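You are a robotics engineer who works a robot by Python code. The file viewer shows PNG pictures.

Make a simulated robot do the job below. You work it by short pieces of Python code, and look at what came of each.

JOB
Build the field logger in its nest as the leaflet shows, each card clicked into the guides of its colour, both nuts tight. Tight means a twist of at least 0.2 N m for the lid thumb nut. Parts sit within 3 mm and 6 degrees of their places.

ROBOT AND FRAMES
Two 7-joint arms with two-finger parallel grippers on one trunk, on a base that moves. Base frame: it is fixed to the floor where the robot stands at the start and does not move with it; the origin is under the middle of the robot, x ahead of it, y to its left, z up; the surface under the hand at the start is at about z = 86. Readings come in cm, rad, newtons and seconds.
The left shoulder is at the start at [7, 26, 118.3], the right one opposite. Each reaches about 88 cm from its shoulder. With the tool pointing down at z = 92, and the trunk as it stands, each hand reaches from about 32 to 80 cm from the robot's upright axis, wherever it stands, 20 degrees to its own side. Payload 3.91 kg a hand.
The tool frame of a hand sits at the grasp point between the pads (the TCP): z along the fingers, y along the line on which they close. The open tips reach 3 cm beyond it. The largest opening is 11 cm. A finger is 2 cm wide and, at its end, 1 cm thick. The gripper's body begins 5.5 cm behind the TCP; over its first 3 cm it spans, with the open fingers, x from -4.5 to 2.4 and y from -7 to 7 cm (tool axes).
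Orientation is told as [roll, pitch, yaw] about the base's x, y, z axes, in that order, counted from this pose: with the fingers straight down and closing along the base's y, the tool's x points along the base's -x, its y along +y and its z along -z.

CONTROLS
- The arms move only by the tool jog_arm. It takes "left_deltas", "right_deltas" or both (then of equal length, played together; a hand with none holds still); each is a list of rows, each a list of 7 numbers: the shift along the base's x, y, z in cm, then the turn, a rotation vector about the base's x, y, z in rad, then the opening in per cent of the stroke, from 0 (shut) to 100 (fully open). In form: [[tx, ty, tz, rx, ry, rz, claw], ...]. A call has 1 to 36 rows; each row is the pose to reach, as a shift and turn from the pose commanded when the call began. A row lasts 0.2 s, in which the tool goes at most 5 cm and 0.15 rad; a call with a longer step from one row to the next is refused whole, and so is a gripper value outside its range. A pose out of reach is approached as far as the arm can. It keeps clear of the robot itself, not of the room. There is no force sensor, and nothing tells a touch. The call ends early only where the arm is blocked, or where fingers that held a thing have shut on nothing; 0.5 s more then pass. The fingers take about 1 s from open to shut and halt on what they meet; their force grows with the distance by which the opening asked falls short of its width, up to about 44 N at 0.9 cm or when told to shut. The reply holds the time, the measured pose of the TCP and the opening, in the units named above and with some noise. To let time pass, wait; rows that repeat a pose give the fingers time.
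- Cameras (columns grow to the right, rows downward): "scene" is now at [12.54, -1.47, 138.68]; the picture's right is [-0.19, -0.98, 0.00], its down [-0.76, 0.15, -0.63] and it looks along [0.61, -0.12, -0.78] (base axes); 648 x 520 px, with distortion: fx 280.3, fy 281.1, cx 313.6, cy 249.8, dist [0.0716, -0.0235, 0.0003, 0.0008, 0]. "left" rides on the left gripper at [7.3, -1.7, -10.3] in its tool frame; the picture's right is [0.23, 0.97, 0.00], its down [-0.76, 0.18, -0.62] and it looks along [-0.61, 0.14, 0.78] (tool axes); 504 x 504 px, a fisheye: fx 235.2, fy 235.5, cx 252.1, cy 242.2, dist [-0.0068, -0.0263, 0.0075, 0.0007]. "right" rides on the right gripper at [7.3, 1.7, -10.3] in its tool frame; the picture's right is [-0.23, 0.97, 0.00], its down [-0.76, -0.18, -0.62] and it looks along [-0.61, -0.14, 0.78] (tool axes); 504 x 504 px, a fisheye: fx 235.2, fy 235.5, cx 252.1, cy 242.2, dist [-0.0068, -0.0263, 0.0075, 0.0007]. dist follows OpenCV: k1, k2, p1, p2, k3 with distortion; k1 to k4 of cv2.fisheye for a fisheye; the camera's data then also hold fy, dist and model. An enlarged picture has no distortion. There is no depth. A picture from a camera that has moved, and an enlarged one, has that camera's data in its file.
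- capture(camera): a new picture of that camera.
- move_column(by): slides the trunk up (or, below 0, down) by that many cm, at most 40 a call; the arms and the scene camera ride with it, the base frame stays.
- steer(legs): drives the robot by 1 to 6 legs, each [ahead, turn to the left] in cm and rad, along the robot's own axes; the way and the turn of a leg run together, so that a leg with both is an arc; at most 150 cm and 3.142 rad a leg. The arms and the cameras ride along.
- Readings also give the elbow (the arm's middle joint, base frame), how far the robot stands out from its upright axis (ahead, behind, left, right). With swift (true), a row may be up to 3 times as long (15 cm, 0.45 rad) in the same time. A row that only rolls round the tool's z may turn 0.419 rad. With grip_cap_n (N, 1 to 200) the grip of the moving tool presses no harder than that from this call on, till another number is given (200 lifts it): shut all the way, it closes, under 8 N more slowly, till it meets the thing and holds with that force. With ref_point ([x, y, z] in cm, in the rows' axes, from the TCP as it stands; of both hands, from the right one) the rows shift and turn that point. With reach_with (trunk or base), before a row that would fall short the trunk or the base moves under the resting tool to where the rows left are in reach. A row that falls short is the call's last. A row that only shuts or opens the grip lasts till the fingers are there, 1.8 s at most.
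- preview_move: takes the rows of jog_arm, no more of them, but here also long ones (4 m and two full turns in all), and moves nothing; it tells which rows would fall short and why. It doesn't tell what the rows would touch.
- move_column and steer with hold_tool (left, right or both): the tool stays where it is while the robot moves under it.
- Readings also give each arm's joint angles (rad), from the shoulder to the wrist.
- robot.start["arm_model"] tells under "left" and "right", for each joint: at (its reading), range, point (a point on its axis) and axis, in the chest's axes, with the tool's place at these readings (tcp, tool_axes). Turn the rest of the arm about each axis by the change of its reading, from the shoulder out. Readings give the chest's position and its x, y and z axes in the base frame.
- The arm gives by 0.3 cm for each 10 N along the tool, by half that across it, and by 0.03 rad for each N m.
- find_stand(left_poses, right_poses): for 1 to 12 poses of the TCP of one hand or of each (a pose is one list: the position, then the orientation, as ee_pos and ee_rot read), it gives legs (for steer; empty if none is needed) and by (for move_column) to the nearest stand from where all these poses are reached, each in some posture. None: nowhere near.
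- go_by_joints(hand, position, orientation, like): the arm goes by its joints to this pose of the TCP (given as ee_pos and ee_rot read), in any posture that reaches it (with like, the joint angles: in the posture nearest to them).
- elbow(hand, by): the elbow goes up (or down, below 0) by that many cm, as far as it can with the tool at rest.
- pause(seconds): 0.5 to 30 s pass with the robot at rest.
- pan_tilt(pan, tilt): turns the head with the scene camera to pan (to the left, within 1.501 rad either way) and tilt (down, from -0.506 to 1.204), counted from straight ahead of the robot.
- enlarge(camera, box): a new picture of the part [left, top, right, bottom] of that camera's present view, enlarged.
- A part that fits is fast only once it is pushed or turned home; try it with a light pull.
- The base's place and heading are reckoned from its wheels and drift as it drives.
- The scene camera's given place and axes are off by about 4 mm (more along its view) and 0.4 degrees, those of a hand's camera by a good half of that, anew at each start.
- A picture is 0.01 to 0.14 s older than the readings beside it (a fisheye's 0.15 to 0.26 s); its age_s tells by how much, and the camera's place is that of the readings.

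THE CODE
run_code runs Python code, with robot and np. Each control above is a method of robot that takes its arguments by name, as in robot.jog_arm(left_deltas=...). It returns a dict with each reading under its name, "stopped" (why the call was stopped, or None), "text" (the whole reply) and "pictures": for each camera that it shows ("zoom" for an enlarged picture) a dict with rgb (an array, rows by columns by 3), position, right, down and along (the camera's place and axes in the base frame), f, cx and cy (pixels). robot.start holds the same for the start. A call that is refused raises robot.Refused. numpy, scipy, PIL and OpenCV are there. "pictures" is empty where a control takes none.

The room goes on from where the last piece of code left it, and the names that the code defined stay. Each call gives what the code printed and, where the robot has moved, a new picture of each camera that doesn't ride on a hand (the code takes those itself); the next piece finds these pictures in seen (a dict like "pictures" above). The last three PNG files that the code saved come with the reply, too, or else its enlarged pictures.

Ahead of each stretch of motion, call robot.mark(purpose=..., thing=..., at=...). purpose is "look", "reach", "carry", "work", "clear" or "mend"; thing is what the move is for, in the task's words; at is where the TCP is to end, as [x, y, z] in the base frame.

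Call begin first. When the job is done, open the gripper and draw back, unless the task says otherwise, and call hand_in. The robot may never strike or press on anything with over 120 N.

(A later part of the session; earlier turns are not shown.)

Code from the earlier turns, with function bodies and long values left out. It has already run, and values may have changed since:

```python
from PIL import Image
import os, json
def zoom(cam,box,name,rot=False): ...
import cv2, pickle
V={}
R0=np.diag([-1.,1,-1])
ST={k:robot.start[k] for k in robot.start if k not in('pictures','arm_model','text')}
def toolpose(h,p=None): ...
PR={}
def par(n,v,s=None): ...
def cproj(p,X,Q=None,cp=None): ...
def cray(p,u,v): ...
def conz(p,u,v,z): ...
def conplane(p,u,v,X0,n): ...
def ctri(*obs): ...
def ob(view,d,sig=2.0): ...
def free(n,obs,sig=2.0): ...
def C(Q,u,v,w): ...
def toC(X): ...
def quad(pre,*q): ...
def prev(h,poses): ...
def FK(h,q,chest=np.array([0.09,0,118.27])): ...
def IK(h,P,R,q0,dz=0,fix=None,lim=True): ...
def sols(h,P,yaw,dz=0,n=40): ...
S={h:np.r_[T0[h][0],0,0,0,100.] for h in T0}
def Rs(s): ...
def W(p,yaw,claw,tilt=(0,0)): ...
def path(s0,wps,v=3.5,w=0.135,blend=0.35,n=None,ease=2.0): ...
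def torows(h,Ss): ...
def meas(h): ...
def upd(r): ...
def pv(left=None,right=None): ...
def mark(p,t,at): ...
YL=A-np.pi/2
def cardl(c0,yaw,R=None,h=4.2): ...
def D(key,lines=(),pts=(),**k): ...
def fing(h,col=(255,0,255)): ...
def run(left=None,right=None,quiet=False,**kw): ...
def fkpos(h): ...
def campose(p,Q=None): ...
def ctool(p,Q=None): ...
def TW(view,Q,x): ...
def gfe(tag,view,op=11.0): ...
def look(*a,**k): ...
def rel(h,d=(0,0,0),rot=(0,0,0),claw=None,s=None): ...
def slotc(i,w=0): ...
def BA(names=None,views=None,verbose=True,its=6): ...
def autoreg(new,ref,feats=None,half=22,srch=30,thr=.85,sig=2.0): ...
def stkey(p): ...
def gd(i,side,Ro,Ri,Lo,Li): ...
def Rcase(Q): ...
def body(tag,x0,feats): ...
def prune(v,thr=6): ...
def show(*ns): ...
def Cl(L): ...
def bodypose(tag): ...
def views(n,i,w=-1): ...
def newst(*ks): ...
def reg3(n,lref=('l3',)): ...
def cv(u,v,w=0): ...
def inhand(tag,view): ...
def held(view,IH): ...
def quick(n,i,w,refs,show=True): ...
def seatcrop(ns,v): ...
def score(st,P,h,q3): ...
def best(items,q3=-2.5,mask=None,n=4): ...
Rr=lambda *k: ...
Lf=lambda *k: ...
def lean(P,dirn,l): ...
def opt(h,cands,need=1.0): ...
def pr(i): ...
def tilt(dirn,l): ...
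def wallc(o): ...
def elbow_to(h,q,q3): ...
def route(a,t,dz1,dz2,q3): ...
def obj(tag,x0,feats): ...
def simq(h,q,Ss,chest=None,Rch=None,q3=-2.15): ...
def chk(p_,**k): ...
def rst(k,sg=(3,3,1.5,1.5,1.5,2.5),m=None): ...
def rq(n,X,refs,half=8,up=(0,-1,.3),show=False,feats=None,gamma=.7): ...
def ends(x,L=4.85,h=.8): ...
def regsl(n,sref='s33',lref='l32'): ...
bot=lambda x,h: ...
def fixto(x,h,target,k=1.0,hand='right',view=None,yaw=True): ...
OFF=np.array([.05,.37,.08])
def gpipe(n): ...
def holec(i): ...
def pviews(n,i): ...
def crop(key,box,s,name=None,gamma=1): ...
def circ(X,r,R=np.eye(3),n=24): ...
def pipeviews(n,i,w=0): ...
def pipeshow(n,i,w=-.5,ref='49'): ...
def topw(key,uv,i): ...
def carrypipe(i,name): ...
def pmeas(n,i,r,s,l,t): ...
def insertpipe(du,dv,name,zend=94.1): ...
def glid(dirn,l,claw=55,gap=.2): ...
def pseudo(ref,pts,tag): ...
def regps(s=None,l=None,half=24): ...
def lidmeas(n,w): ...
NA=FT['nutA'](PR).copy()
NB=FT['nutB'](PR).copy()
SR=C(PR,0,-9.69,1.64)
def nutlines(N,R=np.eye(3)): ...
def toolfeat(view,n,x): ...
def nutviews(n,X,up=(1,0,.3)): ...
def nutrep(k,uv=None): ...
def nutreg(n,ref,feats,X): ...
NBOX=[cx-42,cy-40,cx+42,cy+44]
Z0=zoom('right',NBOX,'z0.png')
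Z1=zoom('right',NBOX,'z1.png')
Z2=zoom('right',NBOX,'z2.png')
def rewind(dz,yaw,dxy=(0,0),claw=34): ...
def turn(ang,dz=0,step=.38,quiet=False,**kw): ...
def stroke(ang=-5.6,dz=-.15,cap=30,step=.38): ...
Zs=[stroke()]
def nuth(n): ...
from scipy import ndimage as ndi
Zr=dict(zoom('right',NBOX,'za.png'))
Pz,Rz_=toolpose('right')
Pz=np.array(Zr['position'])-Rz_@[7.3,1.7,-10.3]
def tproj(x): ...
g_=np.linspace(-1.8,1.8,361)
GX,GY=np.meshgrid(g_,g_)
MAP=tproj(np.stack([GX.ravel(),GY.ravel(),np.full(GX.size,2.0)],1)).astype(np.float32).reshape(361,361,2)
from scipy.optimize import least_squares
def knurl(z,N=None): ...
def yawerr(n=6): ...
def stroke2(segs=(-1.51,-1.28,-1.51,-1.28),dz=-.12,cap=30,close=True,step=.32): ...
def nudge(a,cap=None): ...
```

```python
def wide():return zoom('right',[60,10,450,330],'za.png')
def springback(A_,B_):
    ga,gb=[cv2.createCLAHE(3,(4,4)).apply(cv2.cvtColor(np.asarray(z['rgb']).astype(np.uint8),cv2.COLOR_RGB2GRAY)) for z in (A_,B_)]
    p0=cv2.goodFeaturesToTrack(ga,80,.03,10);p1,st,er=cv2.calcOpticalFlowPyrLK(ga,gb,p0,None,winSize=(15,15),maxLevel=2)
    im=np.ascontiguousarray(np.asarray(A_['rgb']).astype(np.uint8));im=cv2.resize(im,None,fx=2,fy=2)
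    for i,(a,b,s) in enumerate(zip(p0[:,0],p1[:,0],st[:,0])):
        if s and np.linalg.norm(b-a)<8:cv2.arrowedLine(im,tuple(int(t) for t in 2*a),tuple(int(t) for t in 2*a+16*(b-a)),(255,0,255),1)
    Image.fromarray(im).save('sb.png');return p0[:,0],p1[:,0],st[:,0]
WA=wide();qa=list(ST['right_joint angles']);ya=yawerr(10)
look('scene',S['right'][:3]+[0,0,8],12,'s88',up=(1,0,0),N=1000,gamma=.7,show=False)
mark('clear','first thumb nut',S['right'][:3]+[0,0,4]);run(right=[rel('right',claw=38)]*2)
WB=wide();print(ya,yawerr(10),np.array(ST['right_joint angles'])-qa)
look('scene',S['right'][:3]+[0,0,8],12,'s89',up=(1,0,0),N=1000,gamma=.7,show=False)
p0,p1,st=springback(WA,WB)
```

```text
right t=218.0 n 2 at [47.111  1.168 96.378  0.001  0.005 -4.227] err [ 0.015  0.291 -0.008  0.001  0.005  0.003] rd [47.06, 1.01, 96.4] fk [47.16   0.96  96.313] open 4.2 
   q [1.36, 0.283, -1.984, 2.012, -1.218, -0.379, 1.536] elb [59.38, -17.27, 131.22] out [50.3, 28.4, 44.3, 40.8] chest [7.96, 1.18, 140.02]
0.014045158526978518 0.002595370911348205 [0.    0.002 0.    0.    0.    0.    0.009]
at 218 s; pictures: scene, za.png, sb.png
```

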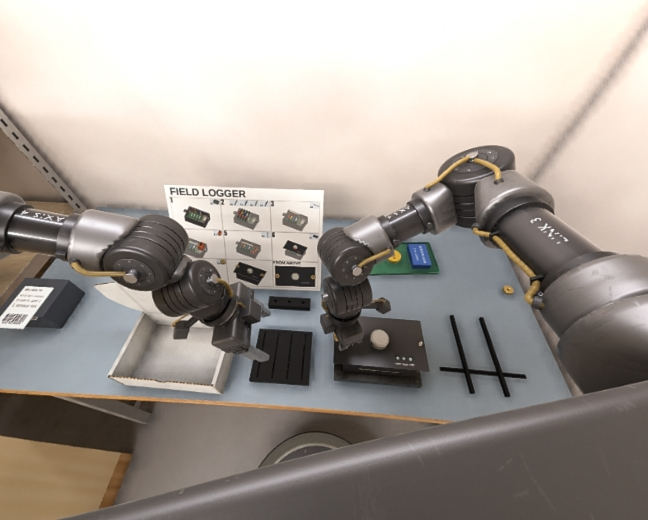

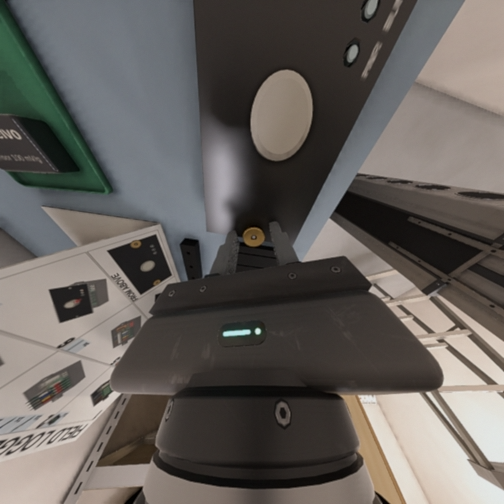

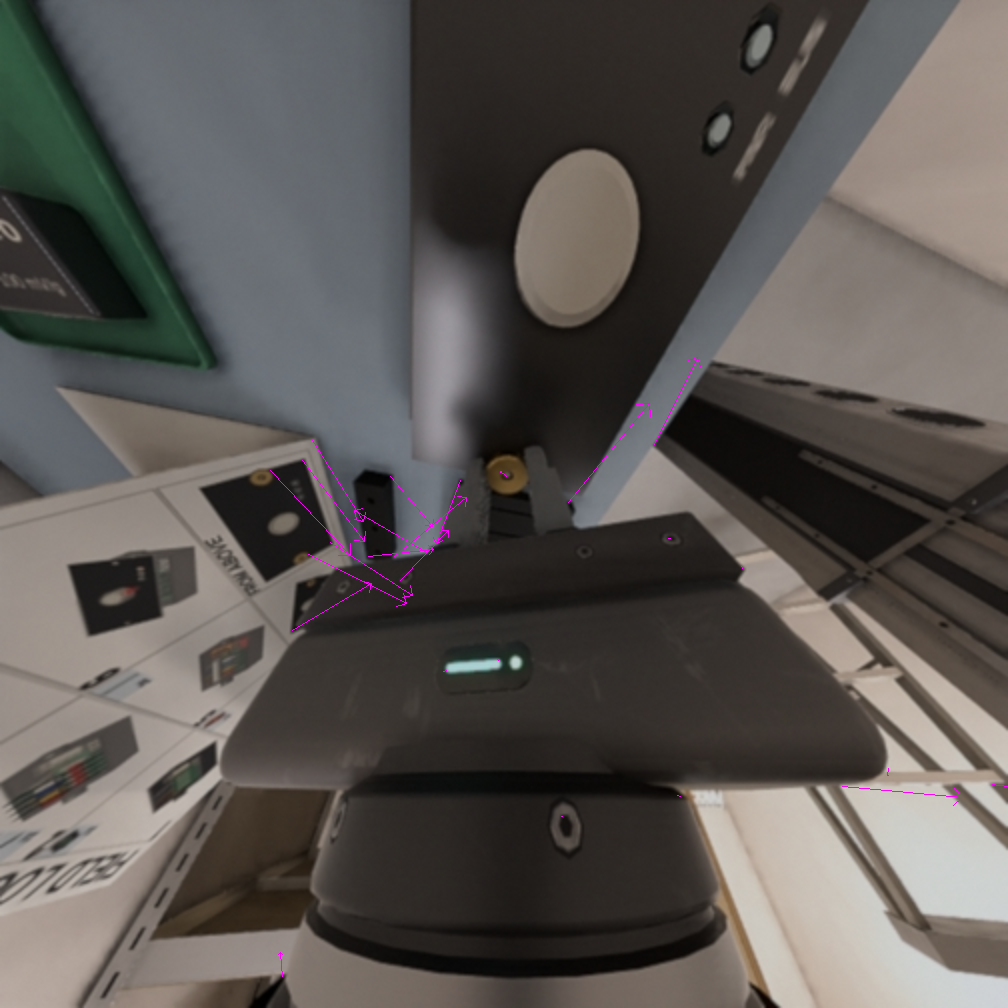

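```python
zc=zoom('right',NBOX,'zc.png');print(knurl(zc,27))
WC=zoom('right',[60,10,450,330],'za.png')
a=np.asarray(WA['rgb']).astype(np.uint8);b=np.asarray(WB['rgb']).astype(np.uint8);c=np.asarray(WC['rgb']).astype(np.uint8)
Image.fromarray(np.hstack([a,b,c])).save('za.png')
ga,gb=[cv2.cvtColor(V[k]['rgb'],cv2.COLOR_RGB2GRAY) for k in('s88','s89')];Image.fromarray(np.dstack([ga,gb,gb])).save('sb.png')
for z in (WA,WB,WC):print({k:(np.round(v,3).tolist() if k!='rgb' else 0) for k,v in z.items() if k not in('rgb','model')})
```

```text
(np.float64(-1.0594326487874224), np.float64(894.9589162838305), array([168.082, 200.574, 130.5  ]))
{'position': [49.06, -6.29, 106.73], 'right': [-0.964, -0.265, 0.003], 'down': [-0.205, 0.752, 0.626], 'along': [-0.168, 0.603, -0.78], 'f': 117.5, 'cx': 251.8, 'cy': 251.8, 'age_s': 0.238}
{'position': [49.06, -6.1, 106.69], 'right': [-0.967, -0.254, 0.004], 'down': [-0.196, 0.755, 0.626], 'along': [-0.162, 0.604, -0.78], 'f': 117.5, 'cx': 251.8, 'cy': 251.8, 'age_s': 0.224}
{'position': [49.06, -6.1, 106.69], 'right': [-0.967, -0.254, 0.004], 'down': [-0.196, 0.755, 0.626], 'along': [-0.162, 0.604, -0.78], 'f': 117.5, 'cx': 251.8, 'cy': 251.8, 'age_s': 0.224}
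at 218 s; pictures: zc.png, za.png, sb.png
```

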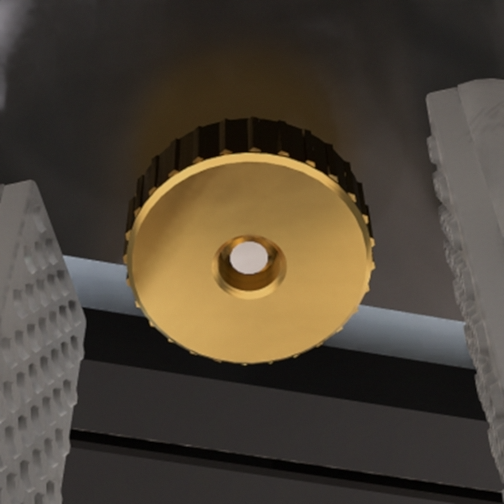

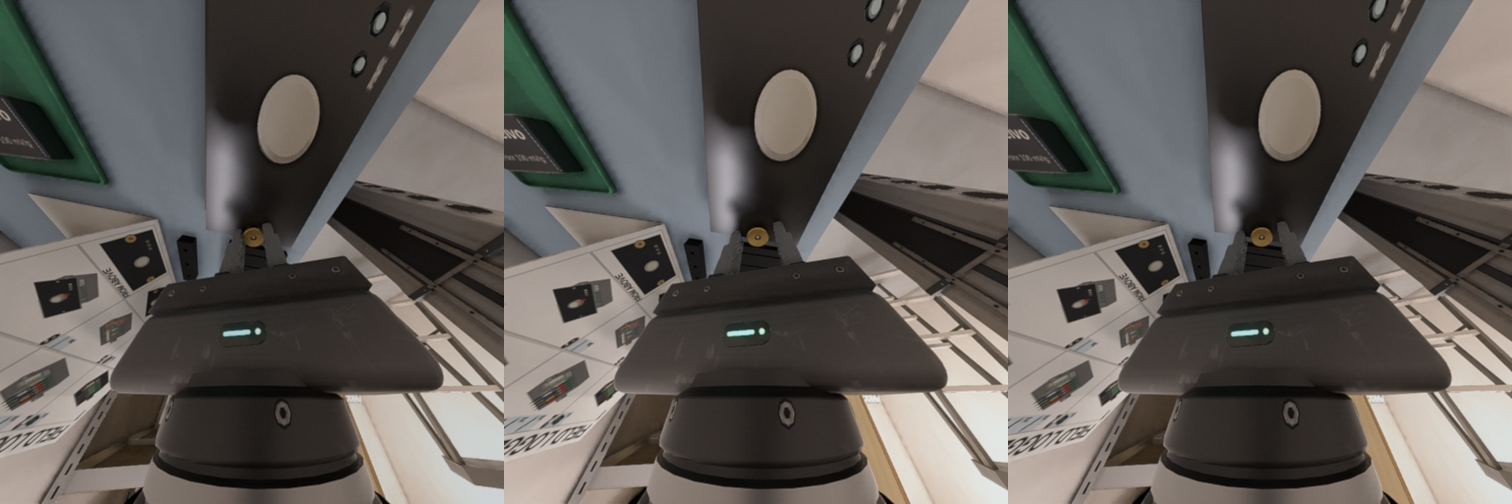

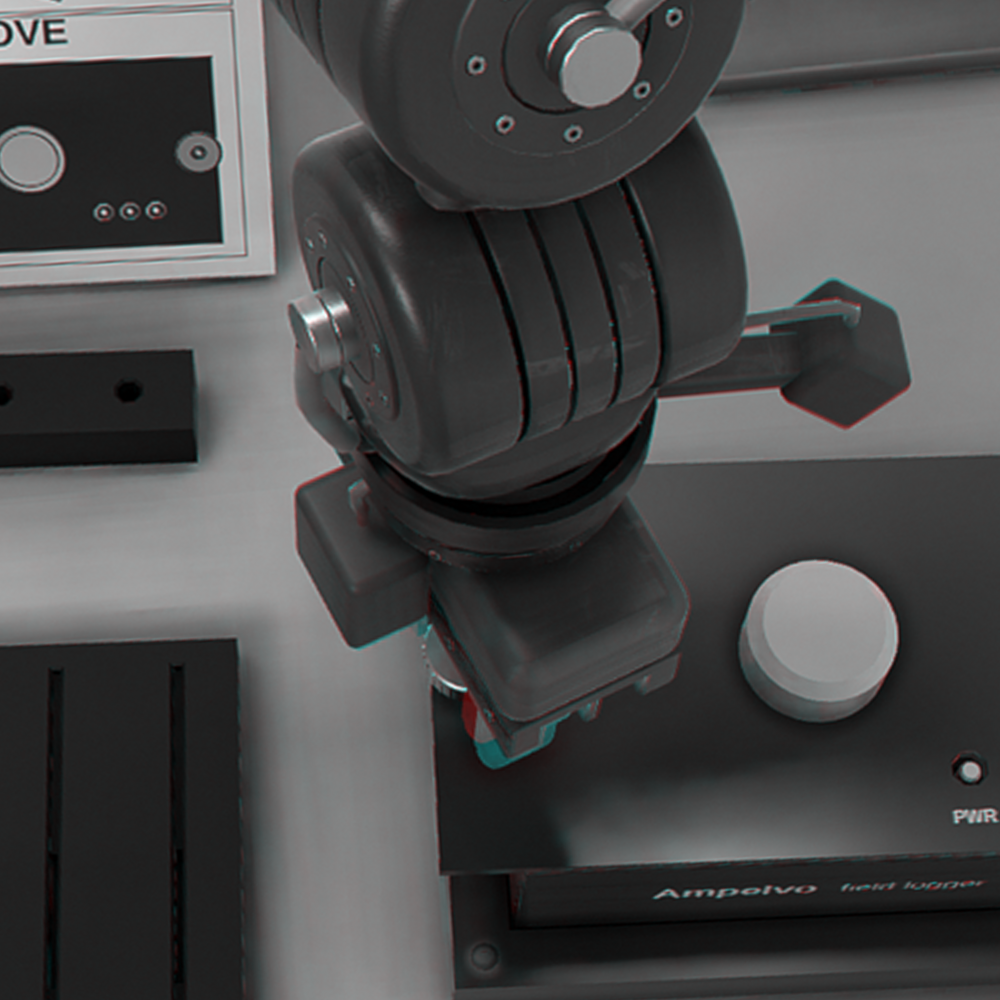

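```python
k0=knurl(zc,27)[0];y0=S['right'][5]
mark('work','first thumb nut',S['right'][:3])
run(right=[rel('right',claw=0)],grip_cap_n=42,quiet=True);print(ST['right_opening'])
run(right=[rel('right',rot=(0,0,t)) for t in(-.07,-.14,-.2,-.2)],quiet=True);qa=list(ST['right_joint angles']);ya=yawerr(3)
mark('clear','first thumb nut',S['right'][:3]+[0,0,4]);run(right=[rel('right',claw=38)])
print(ya,yawerr(3),np.array(ST['right_joint angles'])-qa)
zd=zoom('right',NBOX,'zc.png');print('slip',((knurl(zd,27)[0]-k0)%(2*np.pi))/27);nuth(90)
```

```text
2.47
right t=221.9 n 1 at [47.114  1.068 96.24  -0.     0.004 -4.43 ] err [ 0.018  0.191 -0.145 -0.     0.004 -0.   ] rd [47.07, 1.02, 96.41] fk [47.165  0.924 96.292] open 4.17 
   q [1.346, 0.29, -1.963, 2.009, -1.237, -0.382, 1.733] elb [59.03, -17.48, 130.85] out [50.1, 28.4, 44.3, 40.9] chest [7.94, 1.17, 140.02]
0.008921088187471504 -0.0004037915882557641 [ 0.002  0.     0.002  0.    -0.001  0.004  0.009]
slip 0.20156910183310625
auto l90 2 / 2
l90 2 rms 0.9 [];
at 222 s; pictures: scene, zc.png, l90.png
```

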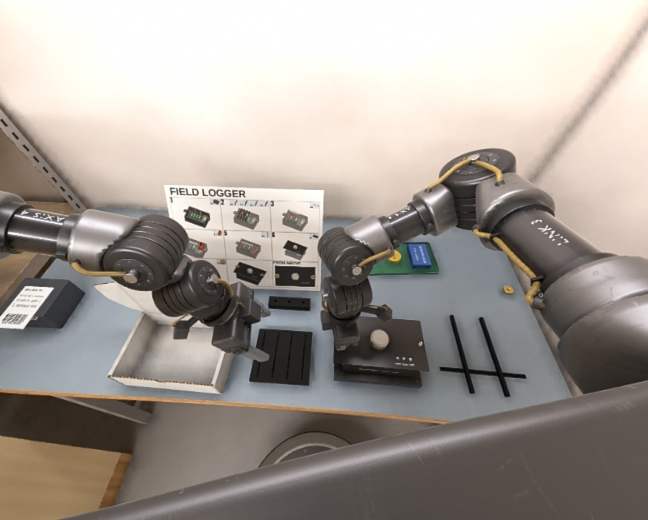

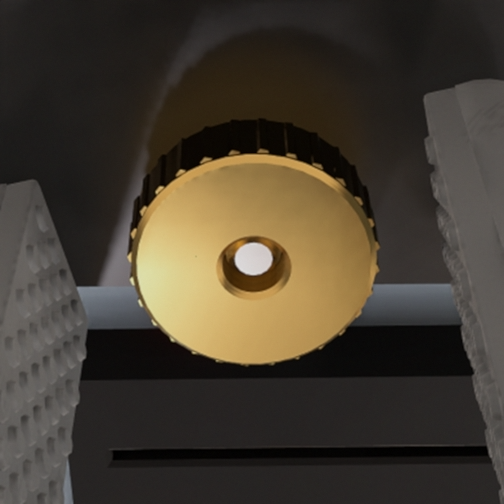

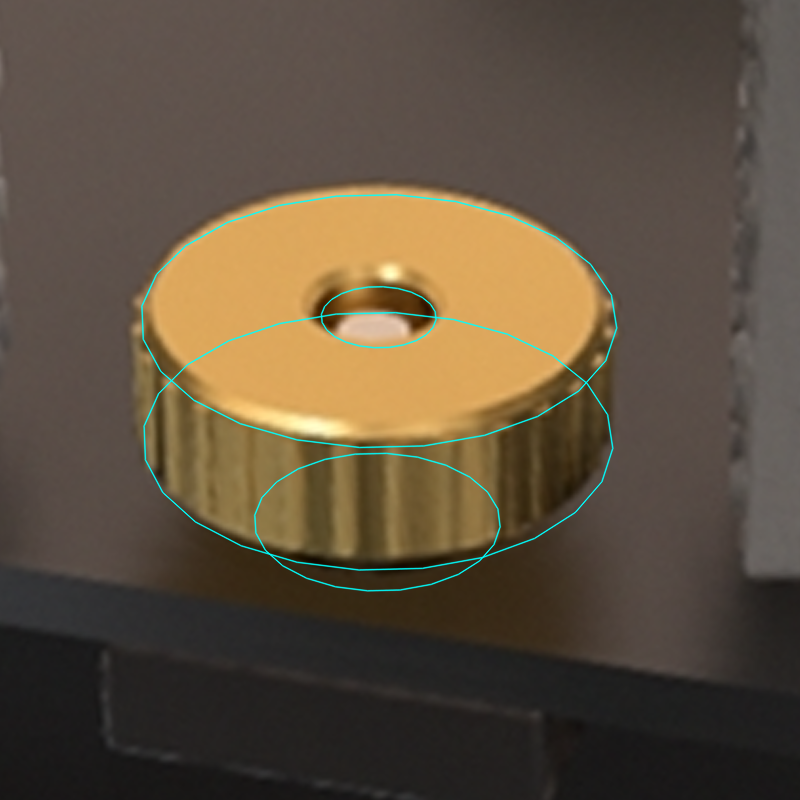

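```python
def gnut(N,l,dirn=YL+np.pi,claw=40):
    s=W((0,0,0),dirn-np.pi,claw,tilt(dirn,l));R=Rs(s)@R0
    s[:3]=N-[0,0,.4]-R@[0.1,0,2.45]-OFF;return s
for l in (.2,.24,.28):
    GB=gnut(NB,l);R=Rs(GB)@R0;hv=rel('right',-R[:,2]*1.8,s=GB)
    w1=rel('right',(0,0,3.6),(0,0,.2));w2=rel('right',-R[:,2]*9,(0,0,-.25),s=GB)
    p=path(S['right'],[w1,w2,hv],v=3,w=.142,blend=[1.2,4]);chk(p);pv(right=p);pv(right=[w1,(w1+w2)/2,w2,GB]);print(np.round(GB,2),[np.round((GB[:3]+OFF+R@[x,0,3])[2]-86,2) for x in(-1,1)])
```

```text
n 24 wall -0.2 q [ 1.31  1.   -2.15  1.06 -0.88  0.05 -2.7 ] q2min 0.29 q4 1.06..2.13 q5min -1.27 err 0.000
every row is in reach
every row is in reach
[ 70.91 -46.89  89.3   -0.2   -0.01  -1.51  40.  ] [np.float64(0.63), np.float64(0.24)]
n 24 wall 0.4 q [ 1.31  0.98 -2.15  1.07 -0.9   0.   -2.67] q2min 0.29 q4 1.07..2.12 q5min -1.27 err 0.000
every row is in reach
every row is in reach
[ 70.9  -46.8   89.28  -0.24  -0.02  -1.51  40.  ] [np.float64(0.68), np.float64(0.21)]
n 24 wall 1.1 q [ 1.31  0.97 -2.15  1.08 -0.92 -0.04 -2.65] q2min 0.29 q4 1.08..2.12 q5min -1.27 err 0.000
every row is in reach
every row is in reach
[ 70.89 -46.7   89.26  -0.28  -0.02  -1.51  40.  ] [np.float64(0.73), np.float64(0.18)]
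at 222 s; pictures: scene
```

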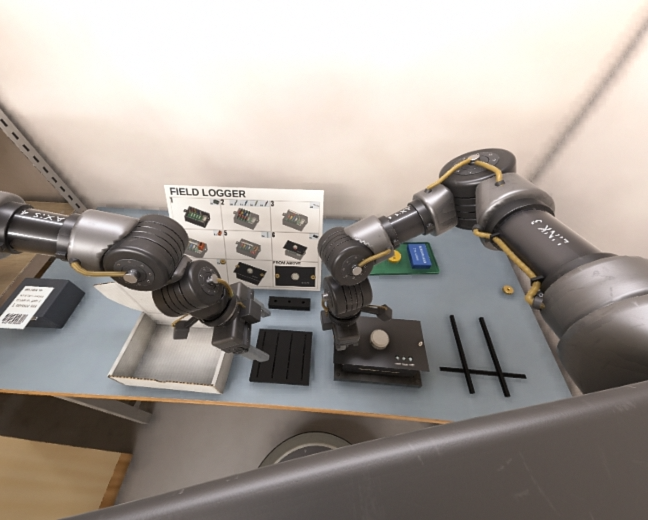

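```python
for dirn in (1.635,1.2,.9,.6,.3):
  for l in (.22,.3,.4):
    GB=gnut(NB,l,dirn);R=Rs(GB)@R0
    w1=rel('right',(0,0,3.6),(0,0,.2));w2=rel('right',(0,24,9.5),(0,0,-1),s=GB);w3=rel('right',-R[:,2]*4,s=GB)
    p=path(S['right'],[w1,w2,w3,GB],v=3,w=.142,blend=[1.2,8,2])
    r_=[]
    for q3 in (-2.05,-2.15,-2.3):
        o=simq('right',ST['right_joint angles'],p,q3=q3);r_.append('%.1f/%.1f'%(wallc(o).min(),wallc(o)[-1]))
    print(dirn,l,r_,np.round(o[-1,:7],2),np.round(o[-1,7:10],1),'err %.3f'%o[:,-1].max())
```

```text
1.635 0.22 ['1.8/2.9', '2.1/3.2', '2.7/3.8'] [ 1.31  0.94 -2.3   1.02 -0.77  0.1  -2.62] [ 53.7 -41.8 131.9] err 0.000
1.635 0.3 ['2.6/3.7', '3.0/4.0', '3.7/4.7'] [ 1.31  0.91 -2.3   1.04 -0.82  0.02 -2.58] [ 54.2 -40.9 131.7] err 0.000
1.635 0.4 ['4.0/4.8', '4.4/5.2', '5.2/6.0'] [ 1.3   0.87 -2.3   1.04 -0.88 -0.07 -2.54] [ 54.9 -39.5 131.1] err 0.000
1.2 0.22 ['4.1/5.6', '4.4/5.7', '4.9/6.1'] [ 1.28  0.86 -2.3   0.86 -0.85  0.26 -2.25] [ 54.8 -39.4 130.5] err 0.000
1.2 0.3 ['6.0/7.4', '6.3/7.5', '6.8/7.8'] [ 1.26  0.81 -2.3   0.8  -0.92  0.24 -2.25] [ 55.5 -37.6 129.7] err 0.000
1.2 0.4 ['8.7/10.1', '9.0/10.2', '9.5/10.4'] [ 1.23  0.73 -2.3   0.71 -1.01  0.22 -2.26] [ 56.1 -35.  128.2] err 0.000
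0.9 0.22 ['5.8/7.9', '6.0/7.8', '6.3/7.7'] [ 1.24  0.81 -2.3   0.71 -0.9   0.4  -2.02] [ 55.2 -37.7 129.1] err 0.000
0.9 0.3 ['8.7/12.6', '8.8/11.8', '9.0/10.8'] [ 1.19  0.71 -2.3   0.54 -1.    0.45 -2.09] [ 55.8 -34.6 127. ] err 0.000
0.9 0.4 ['13.2/14.7', '13.2/15.0', '13.2/15.3'] [ 1.13  0.6  -2.3   0.32 -1.12  0.49 -2.19] [ 55.8 -30.1 123.5] err 0.034
0.6 0.22 ['7.2/11.8', '7.3/12.2', '7.6/9.9'] [ 1.18  0.74 -2.3   0.5  -0.95  0.57 -1.82] [ 55.4 -35.6 126.9] err 0.000
0.6 0.3 ['11.0/12.6', '11.0/13.5', '11.1/12.9'] [ 1.11  0.63 -2.3   0.26 -1.08  0.66 -1.95] [ 55.7 -32.5 124.8] err 0.044
0.6 0.4 ['13.8/13.8', '14.9/14.9', '14.4/14.4'] [ 1.15  0.59 -2.29  0.28 -1.19  0.62 -1.95] [ 56.5 -31.  125.5] err 0.146
0.3 0.22 ['8.0/11.7', '8.1/10.7', '8.2/11.2'] [ 1.11  0.68 -2.3   0.29 -1.    0.75 -1.64] [ 55.2 -34.3 125.2] err 0.024
0.3 0.3 ['11.3/12.6', '11.6/11.6', '12.1/13.0'] [ 1.16  0.67 -2.3   0.34 -1.07  0.72 -1.63] [ 55.8 -32.5 124.9] err 0.125
0.3 0.4 ['13.4/13.4', '14.1/14.1', '14.4/14.4'] [ 1.22  0.64 -2.3   0.41 -1.18  0.71 -1.53] [ 56.9 -31.  126.4] err 0.323
at 222 s; pictures: none, as the robot has not moved
```

```python
print([np.round(conz(V['s72'],*uv,86),2) for uv in [(709,0),(738,445)]])
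GB=gnut(NB,.25,1.12);R=Rs(GB)@R0;hv=rel('right',-R[:,2]*1.8,s=GB)
for pt in [(-2.4,7,-5.5),(-2.4,7,-8.5),(-4.5,2,-5.5),(-4.5,7,-5.5)]:
    X=GB[:3]+OFF+R@pt;print(pt,round(X[1]-(-57.5+.064*X[0]),1))
w1=rel('right',(0,0,3.4),(0,0,.3));w2=W((66,-22,99),-2.75,40,tilt(1.12,.17));w3=rel('right',-R[:,2]*4.5,s=GB)
p=path(S['right'],[w1,w2,w3,hv],v=3.4,w=.142,blend=[1.2,10,1.3]);chk(p);pv(right=p);print(np.round(p[:,[0,1,2,5]],1).tolist())
o=simq('right',ST['right_joint angles'],p,q3=-2.0);print(np.round(wallc(o),1))
```

```text
[array([ 77.98, -51.32,  86.  ]), array([ 72.66, -51.66,  86.  ])]
(-2.4, 7, -5.5) 2.2
(-2.4, 7, -8.5) 2.8
(-4.5, 2, -5.5) 2.9
(-4.5, 7, -5.5) 0.4
n 22 wall 4.7 q [ 1.27  0.87 -2.15  0.82 -1.01  0.2  -2.27] q2min 0.29 q4 0.82..2.09 q5min -1.26 err 0.000
every row is in reach
[[47.1, 0.9, 96.8, -4.4], [47.1, 0.9, 98.0, -4.3], [47.2, 0.7, 99.4, -4.2], [48.7, -1.1, 99.7, -4.0], [50.6, -3.4, 99.6, -3.9], [52.5, -5.7, 99.6, -3.7], [54.4, -8.0, 99.5, -3.6], [56.3, -10.3, 99.4, -3.5], [58.2, -12.5, 99.3, -3.3], [60.1, -14.9, 99.2, -3.2], [61.9, -17.3, 99.1, -3.0], [63.7, -20.0, 98.8, -2.9], [65.2, -23.0, 98.5, -2.8], [66.5, -26.0, 98.0, -2.6], [67.6, -29.1, 97.4, -2.5], [68.4, -32.3, 96.7, -2.4], [69.2, -35.4, 96.0, -2.3], [69.9, -38.6, 95.3, -2.2], [70.7, -41.8, 94.5, -2.1], [71.4, -44.9, 93.8, -2.0], [71.4, -46.2, 91.8, -2.0], [71.3, -46.4, 91.0, -2.0]]
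[27.7 27.8 27.7 25.5 22.9 20.4 18.  15.9 14.  12.5 11.1  9.7  8.5  7.3  6.3  5.4  4.7  4.3  4.3  4.7  5.6  5.9]
at 222 s; pictures: scene
```

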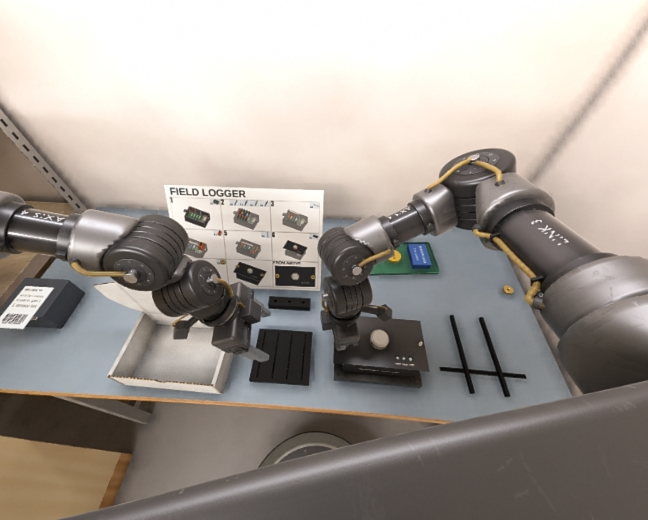

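```python
GB=gnut(NB,.28,1.2);GB[2]+=.1;R=Rs(GB)@R0;hv=rel('right',-R[:,2]*1.8,s=GB)
w1=rel('right',(0,0,3.4),(0,0,.3));w2=W((67,-22,99),-2.7,40,tilt(1.2,.2));w3=rel('right',-R[:,2]*4.5,s=GB)
p=path(S['right'],[w1,w2,w3,hv],v=3.4,w=.142,blend=[1.2,10,1.3],ease=2.5)
if chk(p)>4:
    mark('reach','second thumb nut',GB[:3]);run(right=list(p)+[hv,hv])
    e=ST['right_elbow'];print('wall',e[1]-8.5-(-57.5+.064*e[0]))
    look('right',NB+[0,0,.5],5,'r91',up=(0,0,1),N=1000,gamma=.8)
    look('scene',NB+[0,0,2],9,'s91',up=(0,0,1),N=1000,gamma=.8)
    look('left',C(PR,0,2,0),10,'l91',up=(0,0,1),N=1200,gamma=.7);
```

```text
n 23 wall 5.1 q [ 1.28  0.87 -2.15  0.85 -1.02  0.14 -2.32] q2min 0.29 q4 0.85..2.09 q5min -1.26 err 0.000
right t=227.0 n 25 at [ 71.188 -46.151  90.735  -0.265   0.103  -1.936] err [-0.133  0.125 -0.352 -0.004  0.002  0.005] rd [70.98, -46.38, 90.85] fk [ 71.208 -46.298  90.72 ] open 4.43 
   q [1.271, 0.857, -2.164, 0.845, -1.009, 0.152, -2.318] elb [54.97, -39.12, 130.51] out [55.5, 28.4, 44.2, 69.1] chest [7.95, 1.12, 140.07]
wall 6.361920000000005
at 227 s; pictures: scene, r91.png, s91.png, l91.png
```

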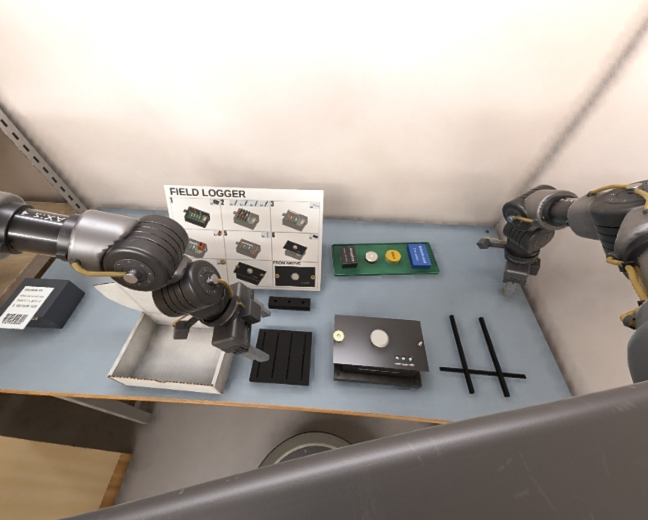

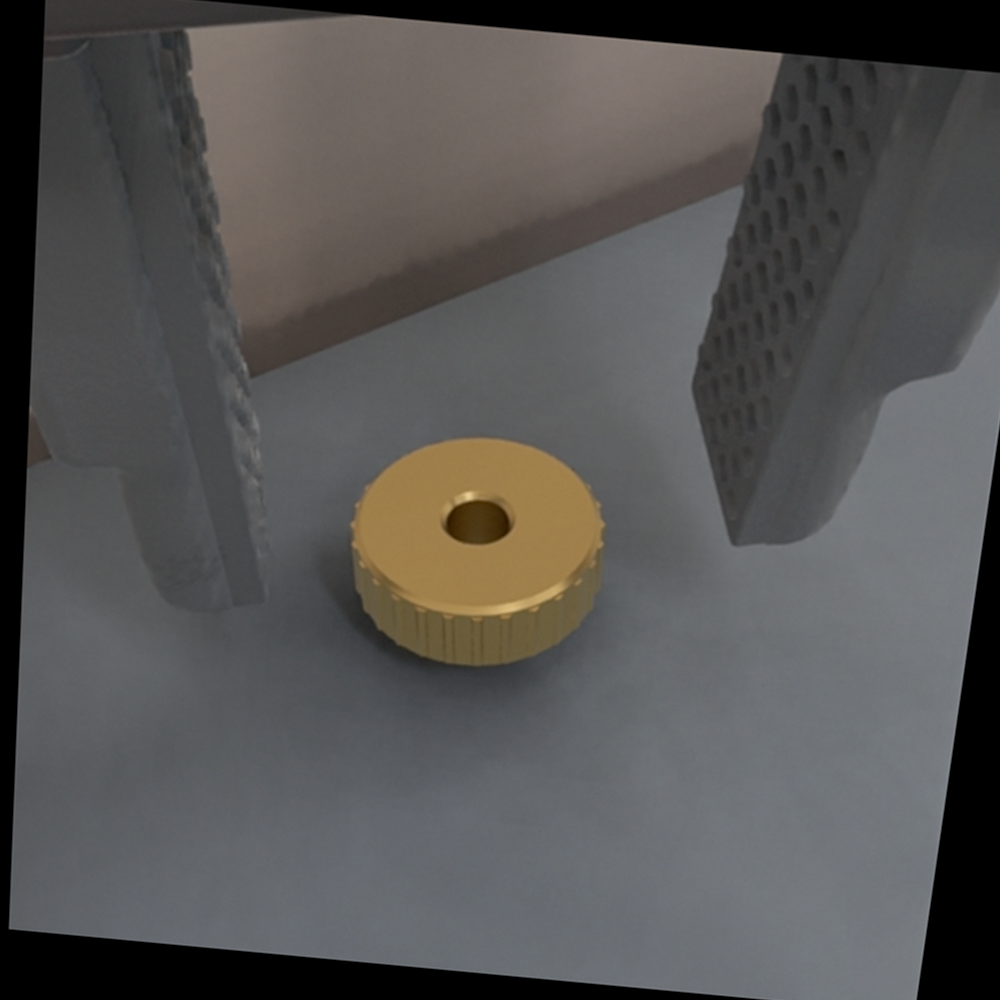

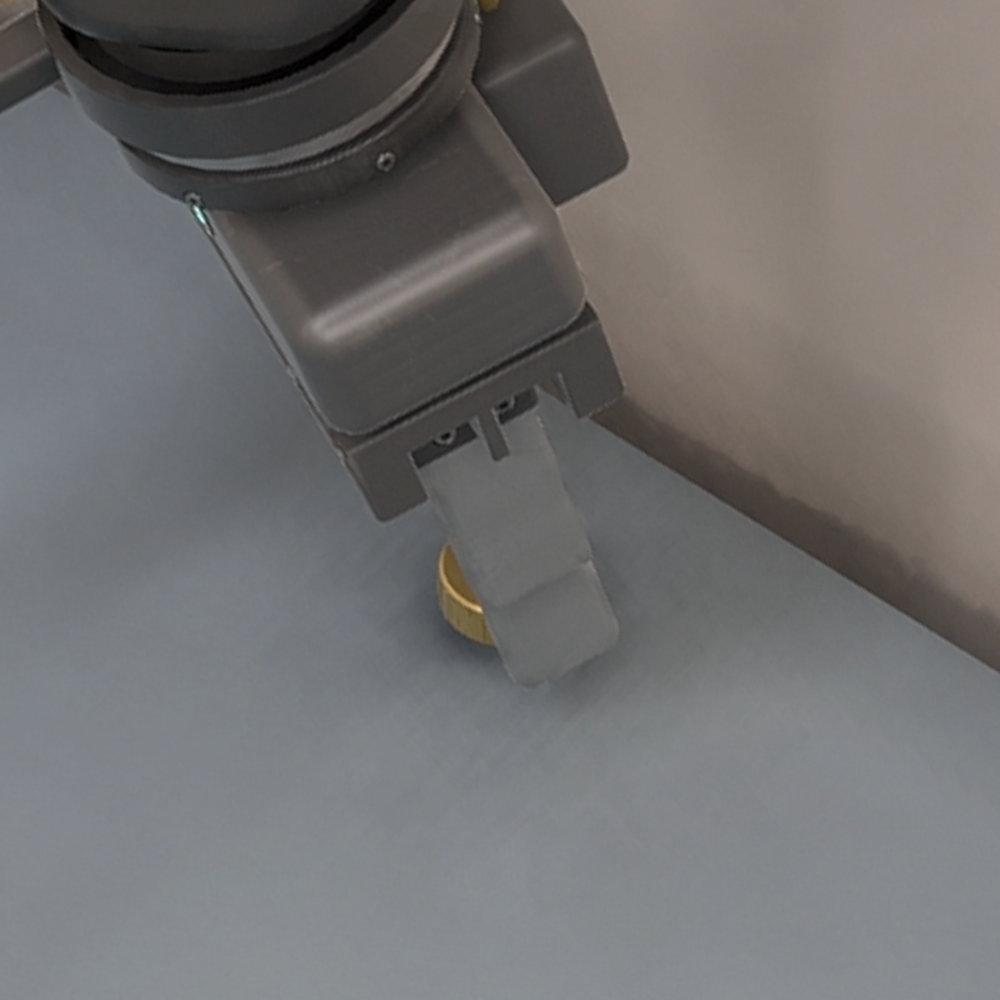

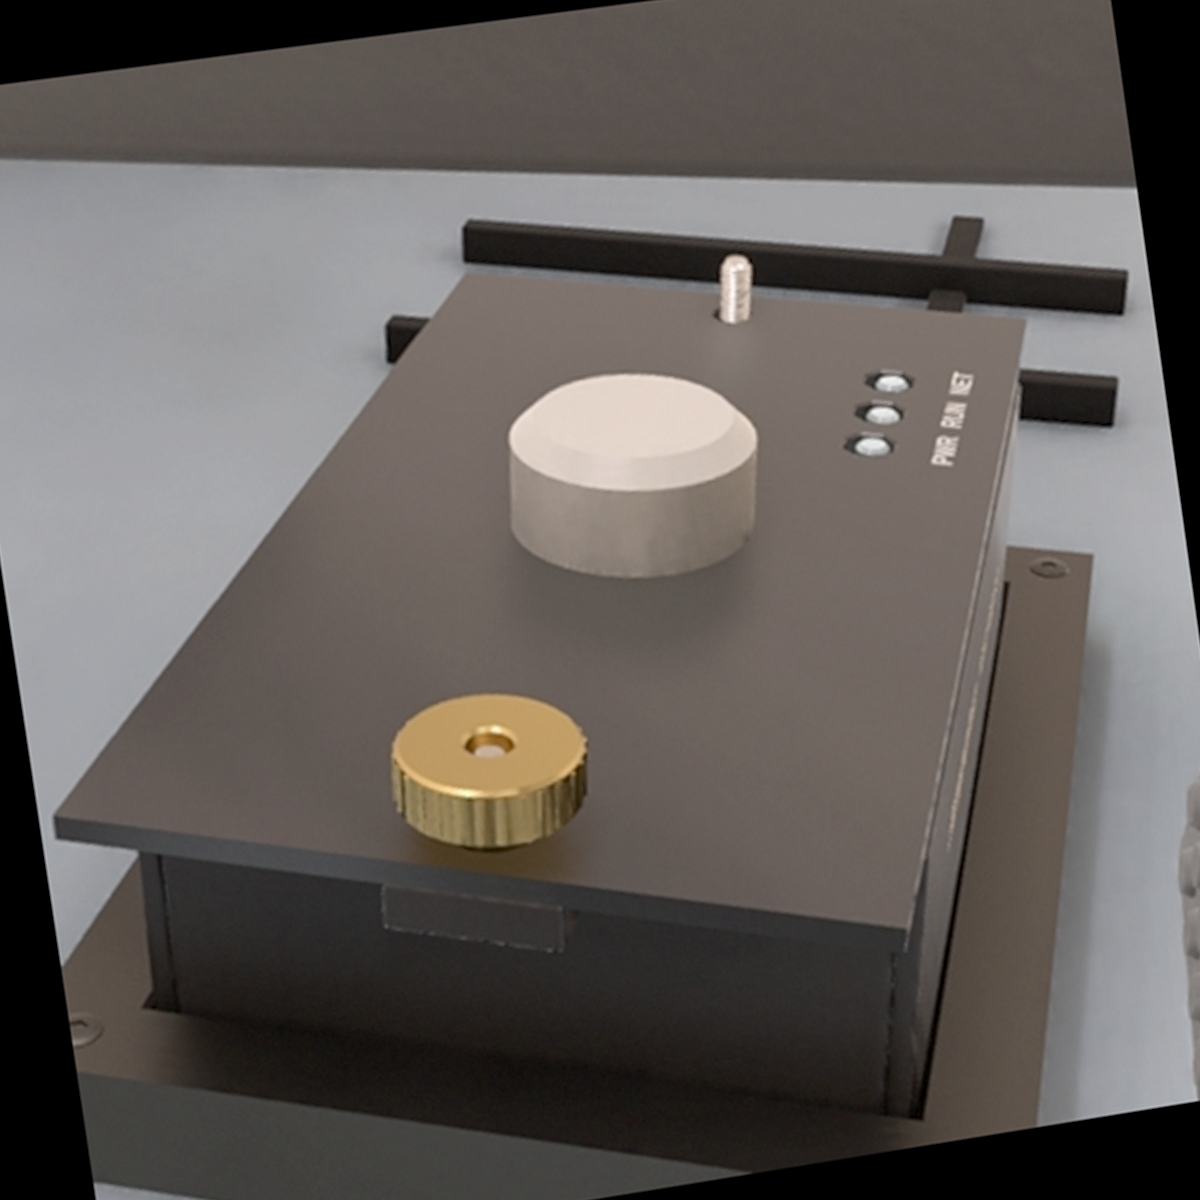

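```python
def angw(k,a,b):return np.arccos(cray(V[k],*a)[1]@cray(V[k],*b)[1])
DIA=[angw(k,a,b)*np.linalg.norm(NA-campose(V[k])[0]) for k,a,b in [('r73',(352,508),(601,500)),('r74',(346,511),(602,503))]];print(DIA)
rst('r91',m=[0,.3,.2,0,0,0]);o,d=cray(V['r91'],478,519);dist=np.mean(DIA)/angw('r91',(350,527),(606,524));X1=o+d*dist
P,R=ctool('r91');print('by size',R.T@(X1-P),'z',X1[2])
ob('r91',{'nutB':(478,519)});rst('s91',m=PR['st_s73'])
BA(['st'],['r91'],its=15);P,R=ctool('r91');print('by height',R.T@(NB-P),P-S['right'][:3])
D('s91',nutlines(NB)+[[P+R@[x,-3.3,z] for x,z in [(1,1),(1,3),(-1,3),(-1,1)]]],crop=(380,480,680,780))
```

```text
[np.float64(2.6216921696953923), np.float64(2.674287677700084)]
by size [0.05  0.122 3.485] z 87.57531762826132
r91 1 rms 0.2 []; 
by height [-0.082  0.097  3.735] [-0.024  0.448 -0.17 ]
at 227 s; pictures: s91.png
```

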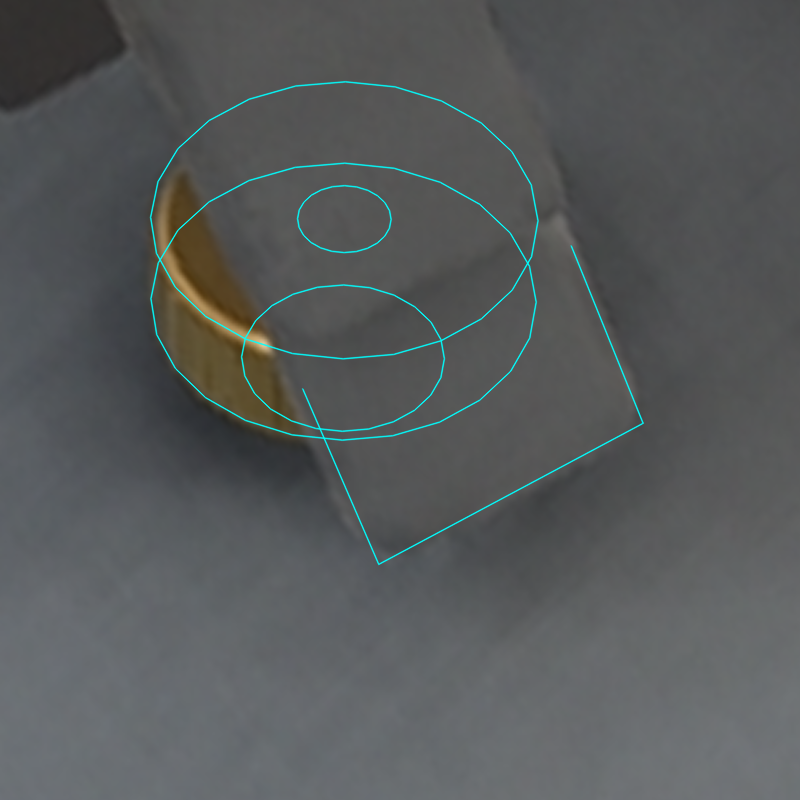

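```python
d=R@(np.array([-.02,.1,3.6])-[0,0,2.12])
g=rel('right',d,claw=32);run(right=[rel('right',d*.5,claw=36),g,g,rel('right',claw=0,s=g),rel('right',claw=0,s=g)],grip_cap_n=30)
look('right',NB+[0,0,.5],5,'r92',up=(0,0,1),N=1000,gamma=.8);
```

```text
right t=228.8 n 5 at [ 71.116 -46.488  89.525  -0.263   0.1    -1.94 ] err [-0.142  0.229 -0.147 -0.003 -0.002  0.002] rd [70.95, -46.51, 89.48] fk [ 71.129 -46.717  89.402] open 2.44 
   q [1.232, 0.84, -2.166, 0.796, -0.974, 0.173, -2.325] elb [54.71, -38.64, 129.41] out [55.3, 28.4, 44.2, 69.5] chest [7.95, 1.13, 140.07]
at 229 s; pictures: scene, r92.png
```

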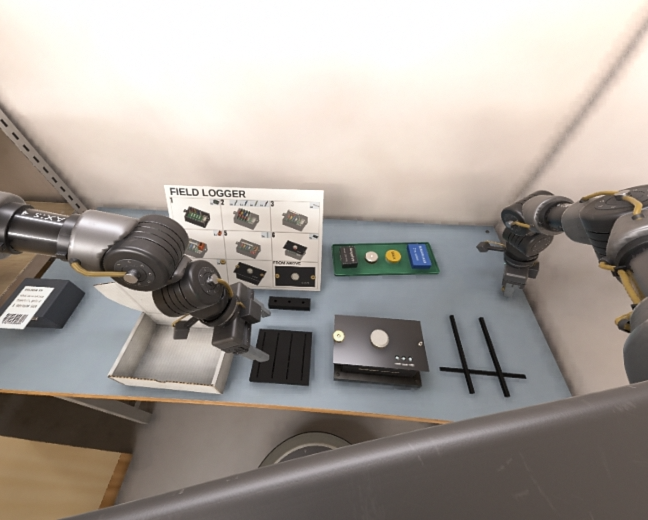

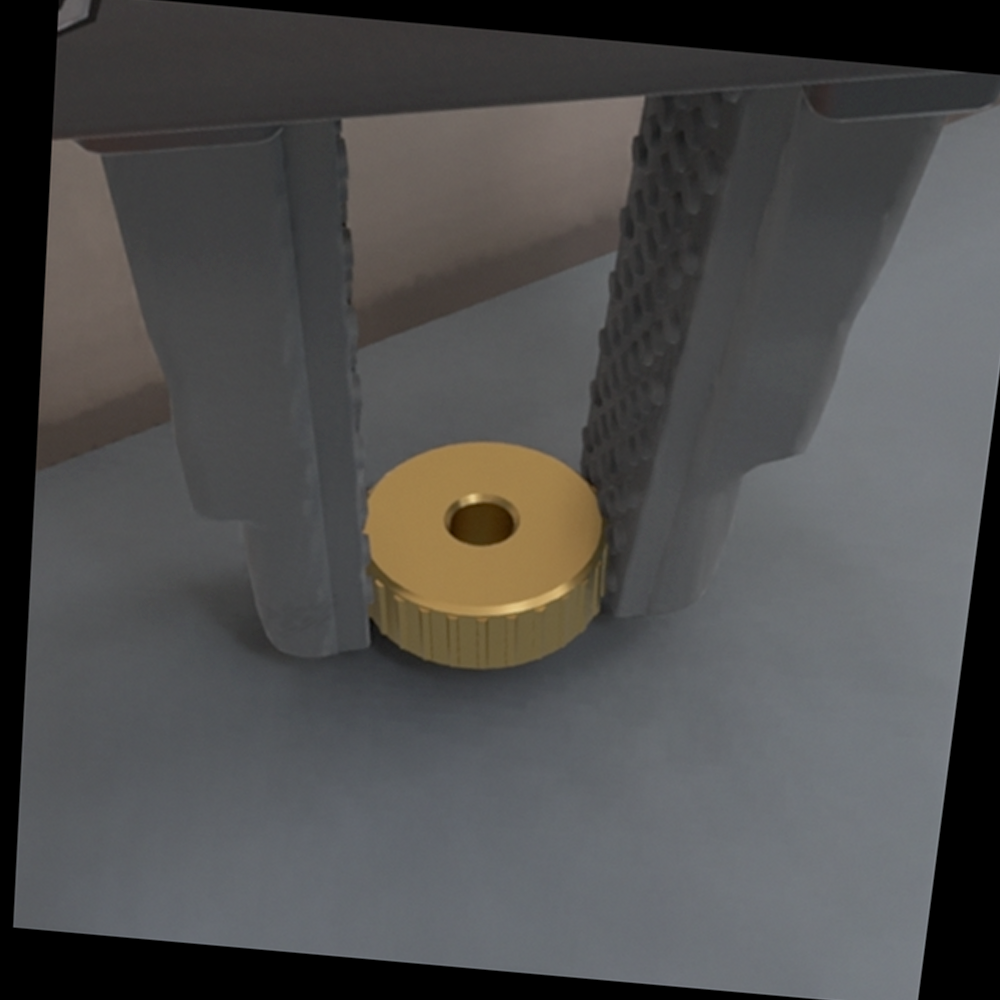

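```python
rst('r92',m=PR['st_r91']);P,R=ctool('r92');NI=R.T@(conz(V['r92'],482,521,NB[2])-P);NAX=R.T@[0,0,1];print(NI,NAX)
h=W((0,0,0),1.7-np.pi,0,tilt(1.7,.28));Rh=Rs(h)@R0;h[:3]=SR+[0,0,.75+1.37]-Rh@NI-OFF
w1=rel('right',(.2,.9,3));w2=h.copy();w2[:3]=(68,-27,100);w2[3:6]=(h[3:6]+S['right'][3:6])/2;w3=rel('right',(0,0,1.0),s=h)
p=path(S['right'],[w1,w2,w3,h],v=3.2,blend=[1.4,8,.5]);print(np.round(p[:,:3],1).tolist())
if chk(p)>4:
    mark('carry','second thumb nut',h[:3]-[0,0,1.5]);run(right=list(p)+[h,h])
    look('right',SR,7,'r93',up=(0,0,1),N=1100,gamma=.7)
    look('scene',C(PR,0,-1,0),13,'s93',up=(1,0,0),N=1300,gamma=.7)
    look('left',SR+[0,0,-1],7,'l93',up=(0,0,1),N=1100,gamma=.7);
```

```text
[-0.113 -0.012  2.481] [-0.278  0.002 -0.961]
[[71.3, -46.5, 90.4], [71.4, -45.6, 92.4], [70.9, -43.0, 93.8], [70.4, -40.3, 94.8], [69.9, -37.5, 95.9], [69.4, -34.8, 97.0], [68.7, -32.0, 98.0], [67.5, -29.4, 98.9], [65.7, -27.1, 99.5], [63.5, -25.2, 99.8], [60.9, -23.7, 99.9], [58.2, -22.4, 99.9], [55.5, -21.1, 99.9], [52.8, -19.9, 99.8], [50.1, -18.6, 99.8], [48.1, -17.7, 99.5], [48.1, -17.7, 98.8]]
n 17 wall 5.0 q [ 1.41  0.56 -2.11  2.27 -1.45 -0.4  -1.18] q2min 0.56 q4 0.82..2.29 q5min -1.46 err 0.000
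right t=232.9 n 19 at [ 48.103 -17.729  98.88   -0.275  -0.037  -1.44 ] err [ 0.014 -0.075  0.104  0.003 -0.001  0.002] rd [48.11, -17.86, 98.83] fk [ 48.14  -17.893  98.72 ] open 2.44 
   q [1.511, 0.511, -2.272, 2.279, -1.299, -0.405, -1.182] elb [60.23, -26.2, 135.99] out [50.0, 28.4, 44.3, 50.3] chest [7.94, 1.19, 139.98]
at 233 s; pictures: scene, r93.png, s93.png, l93.png
```

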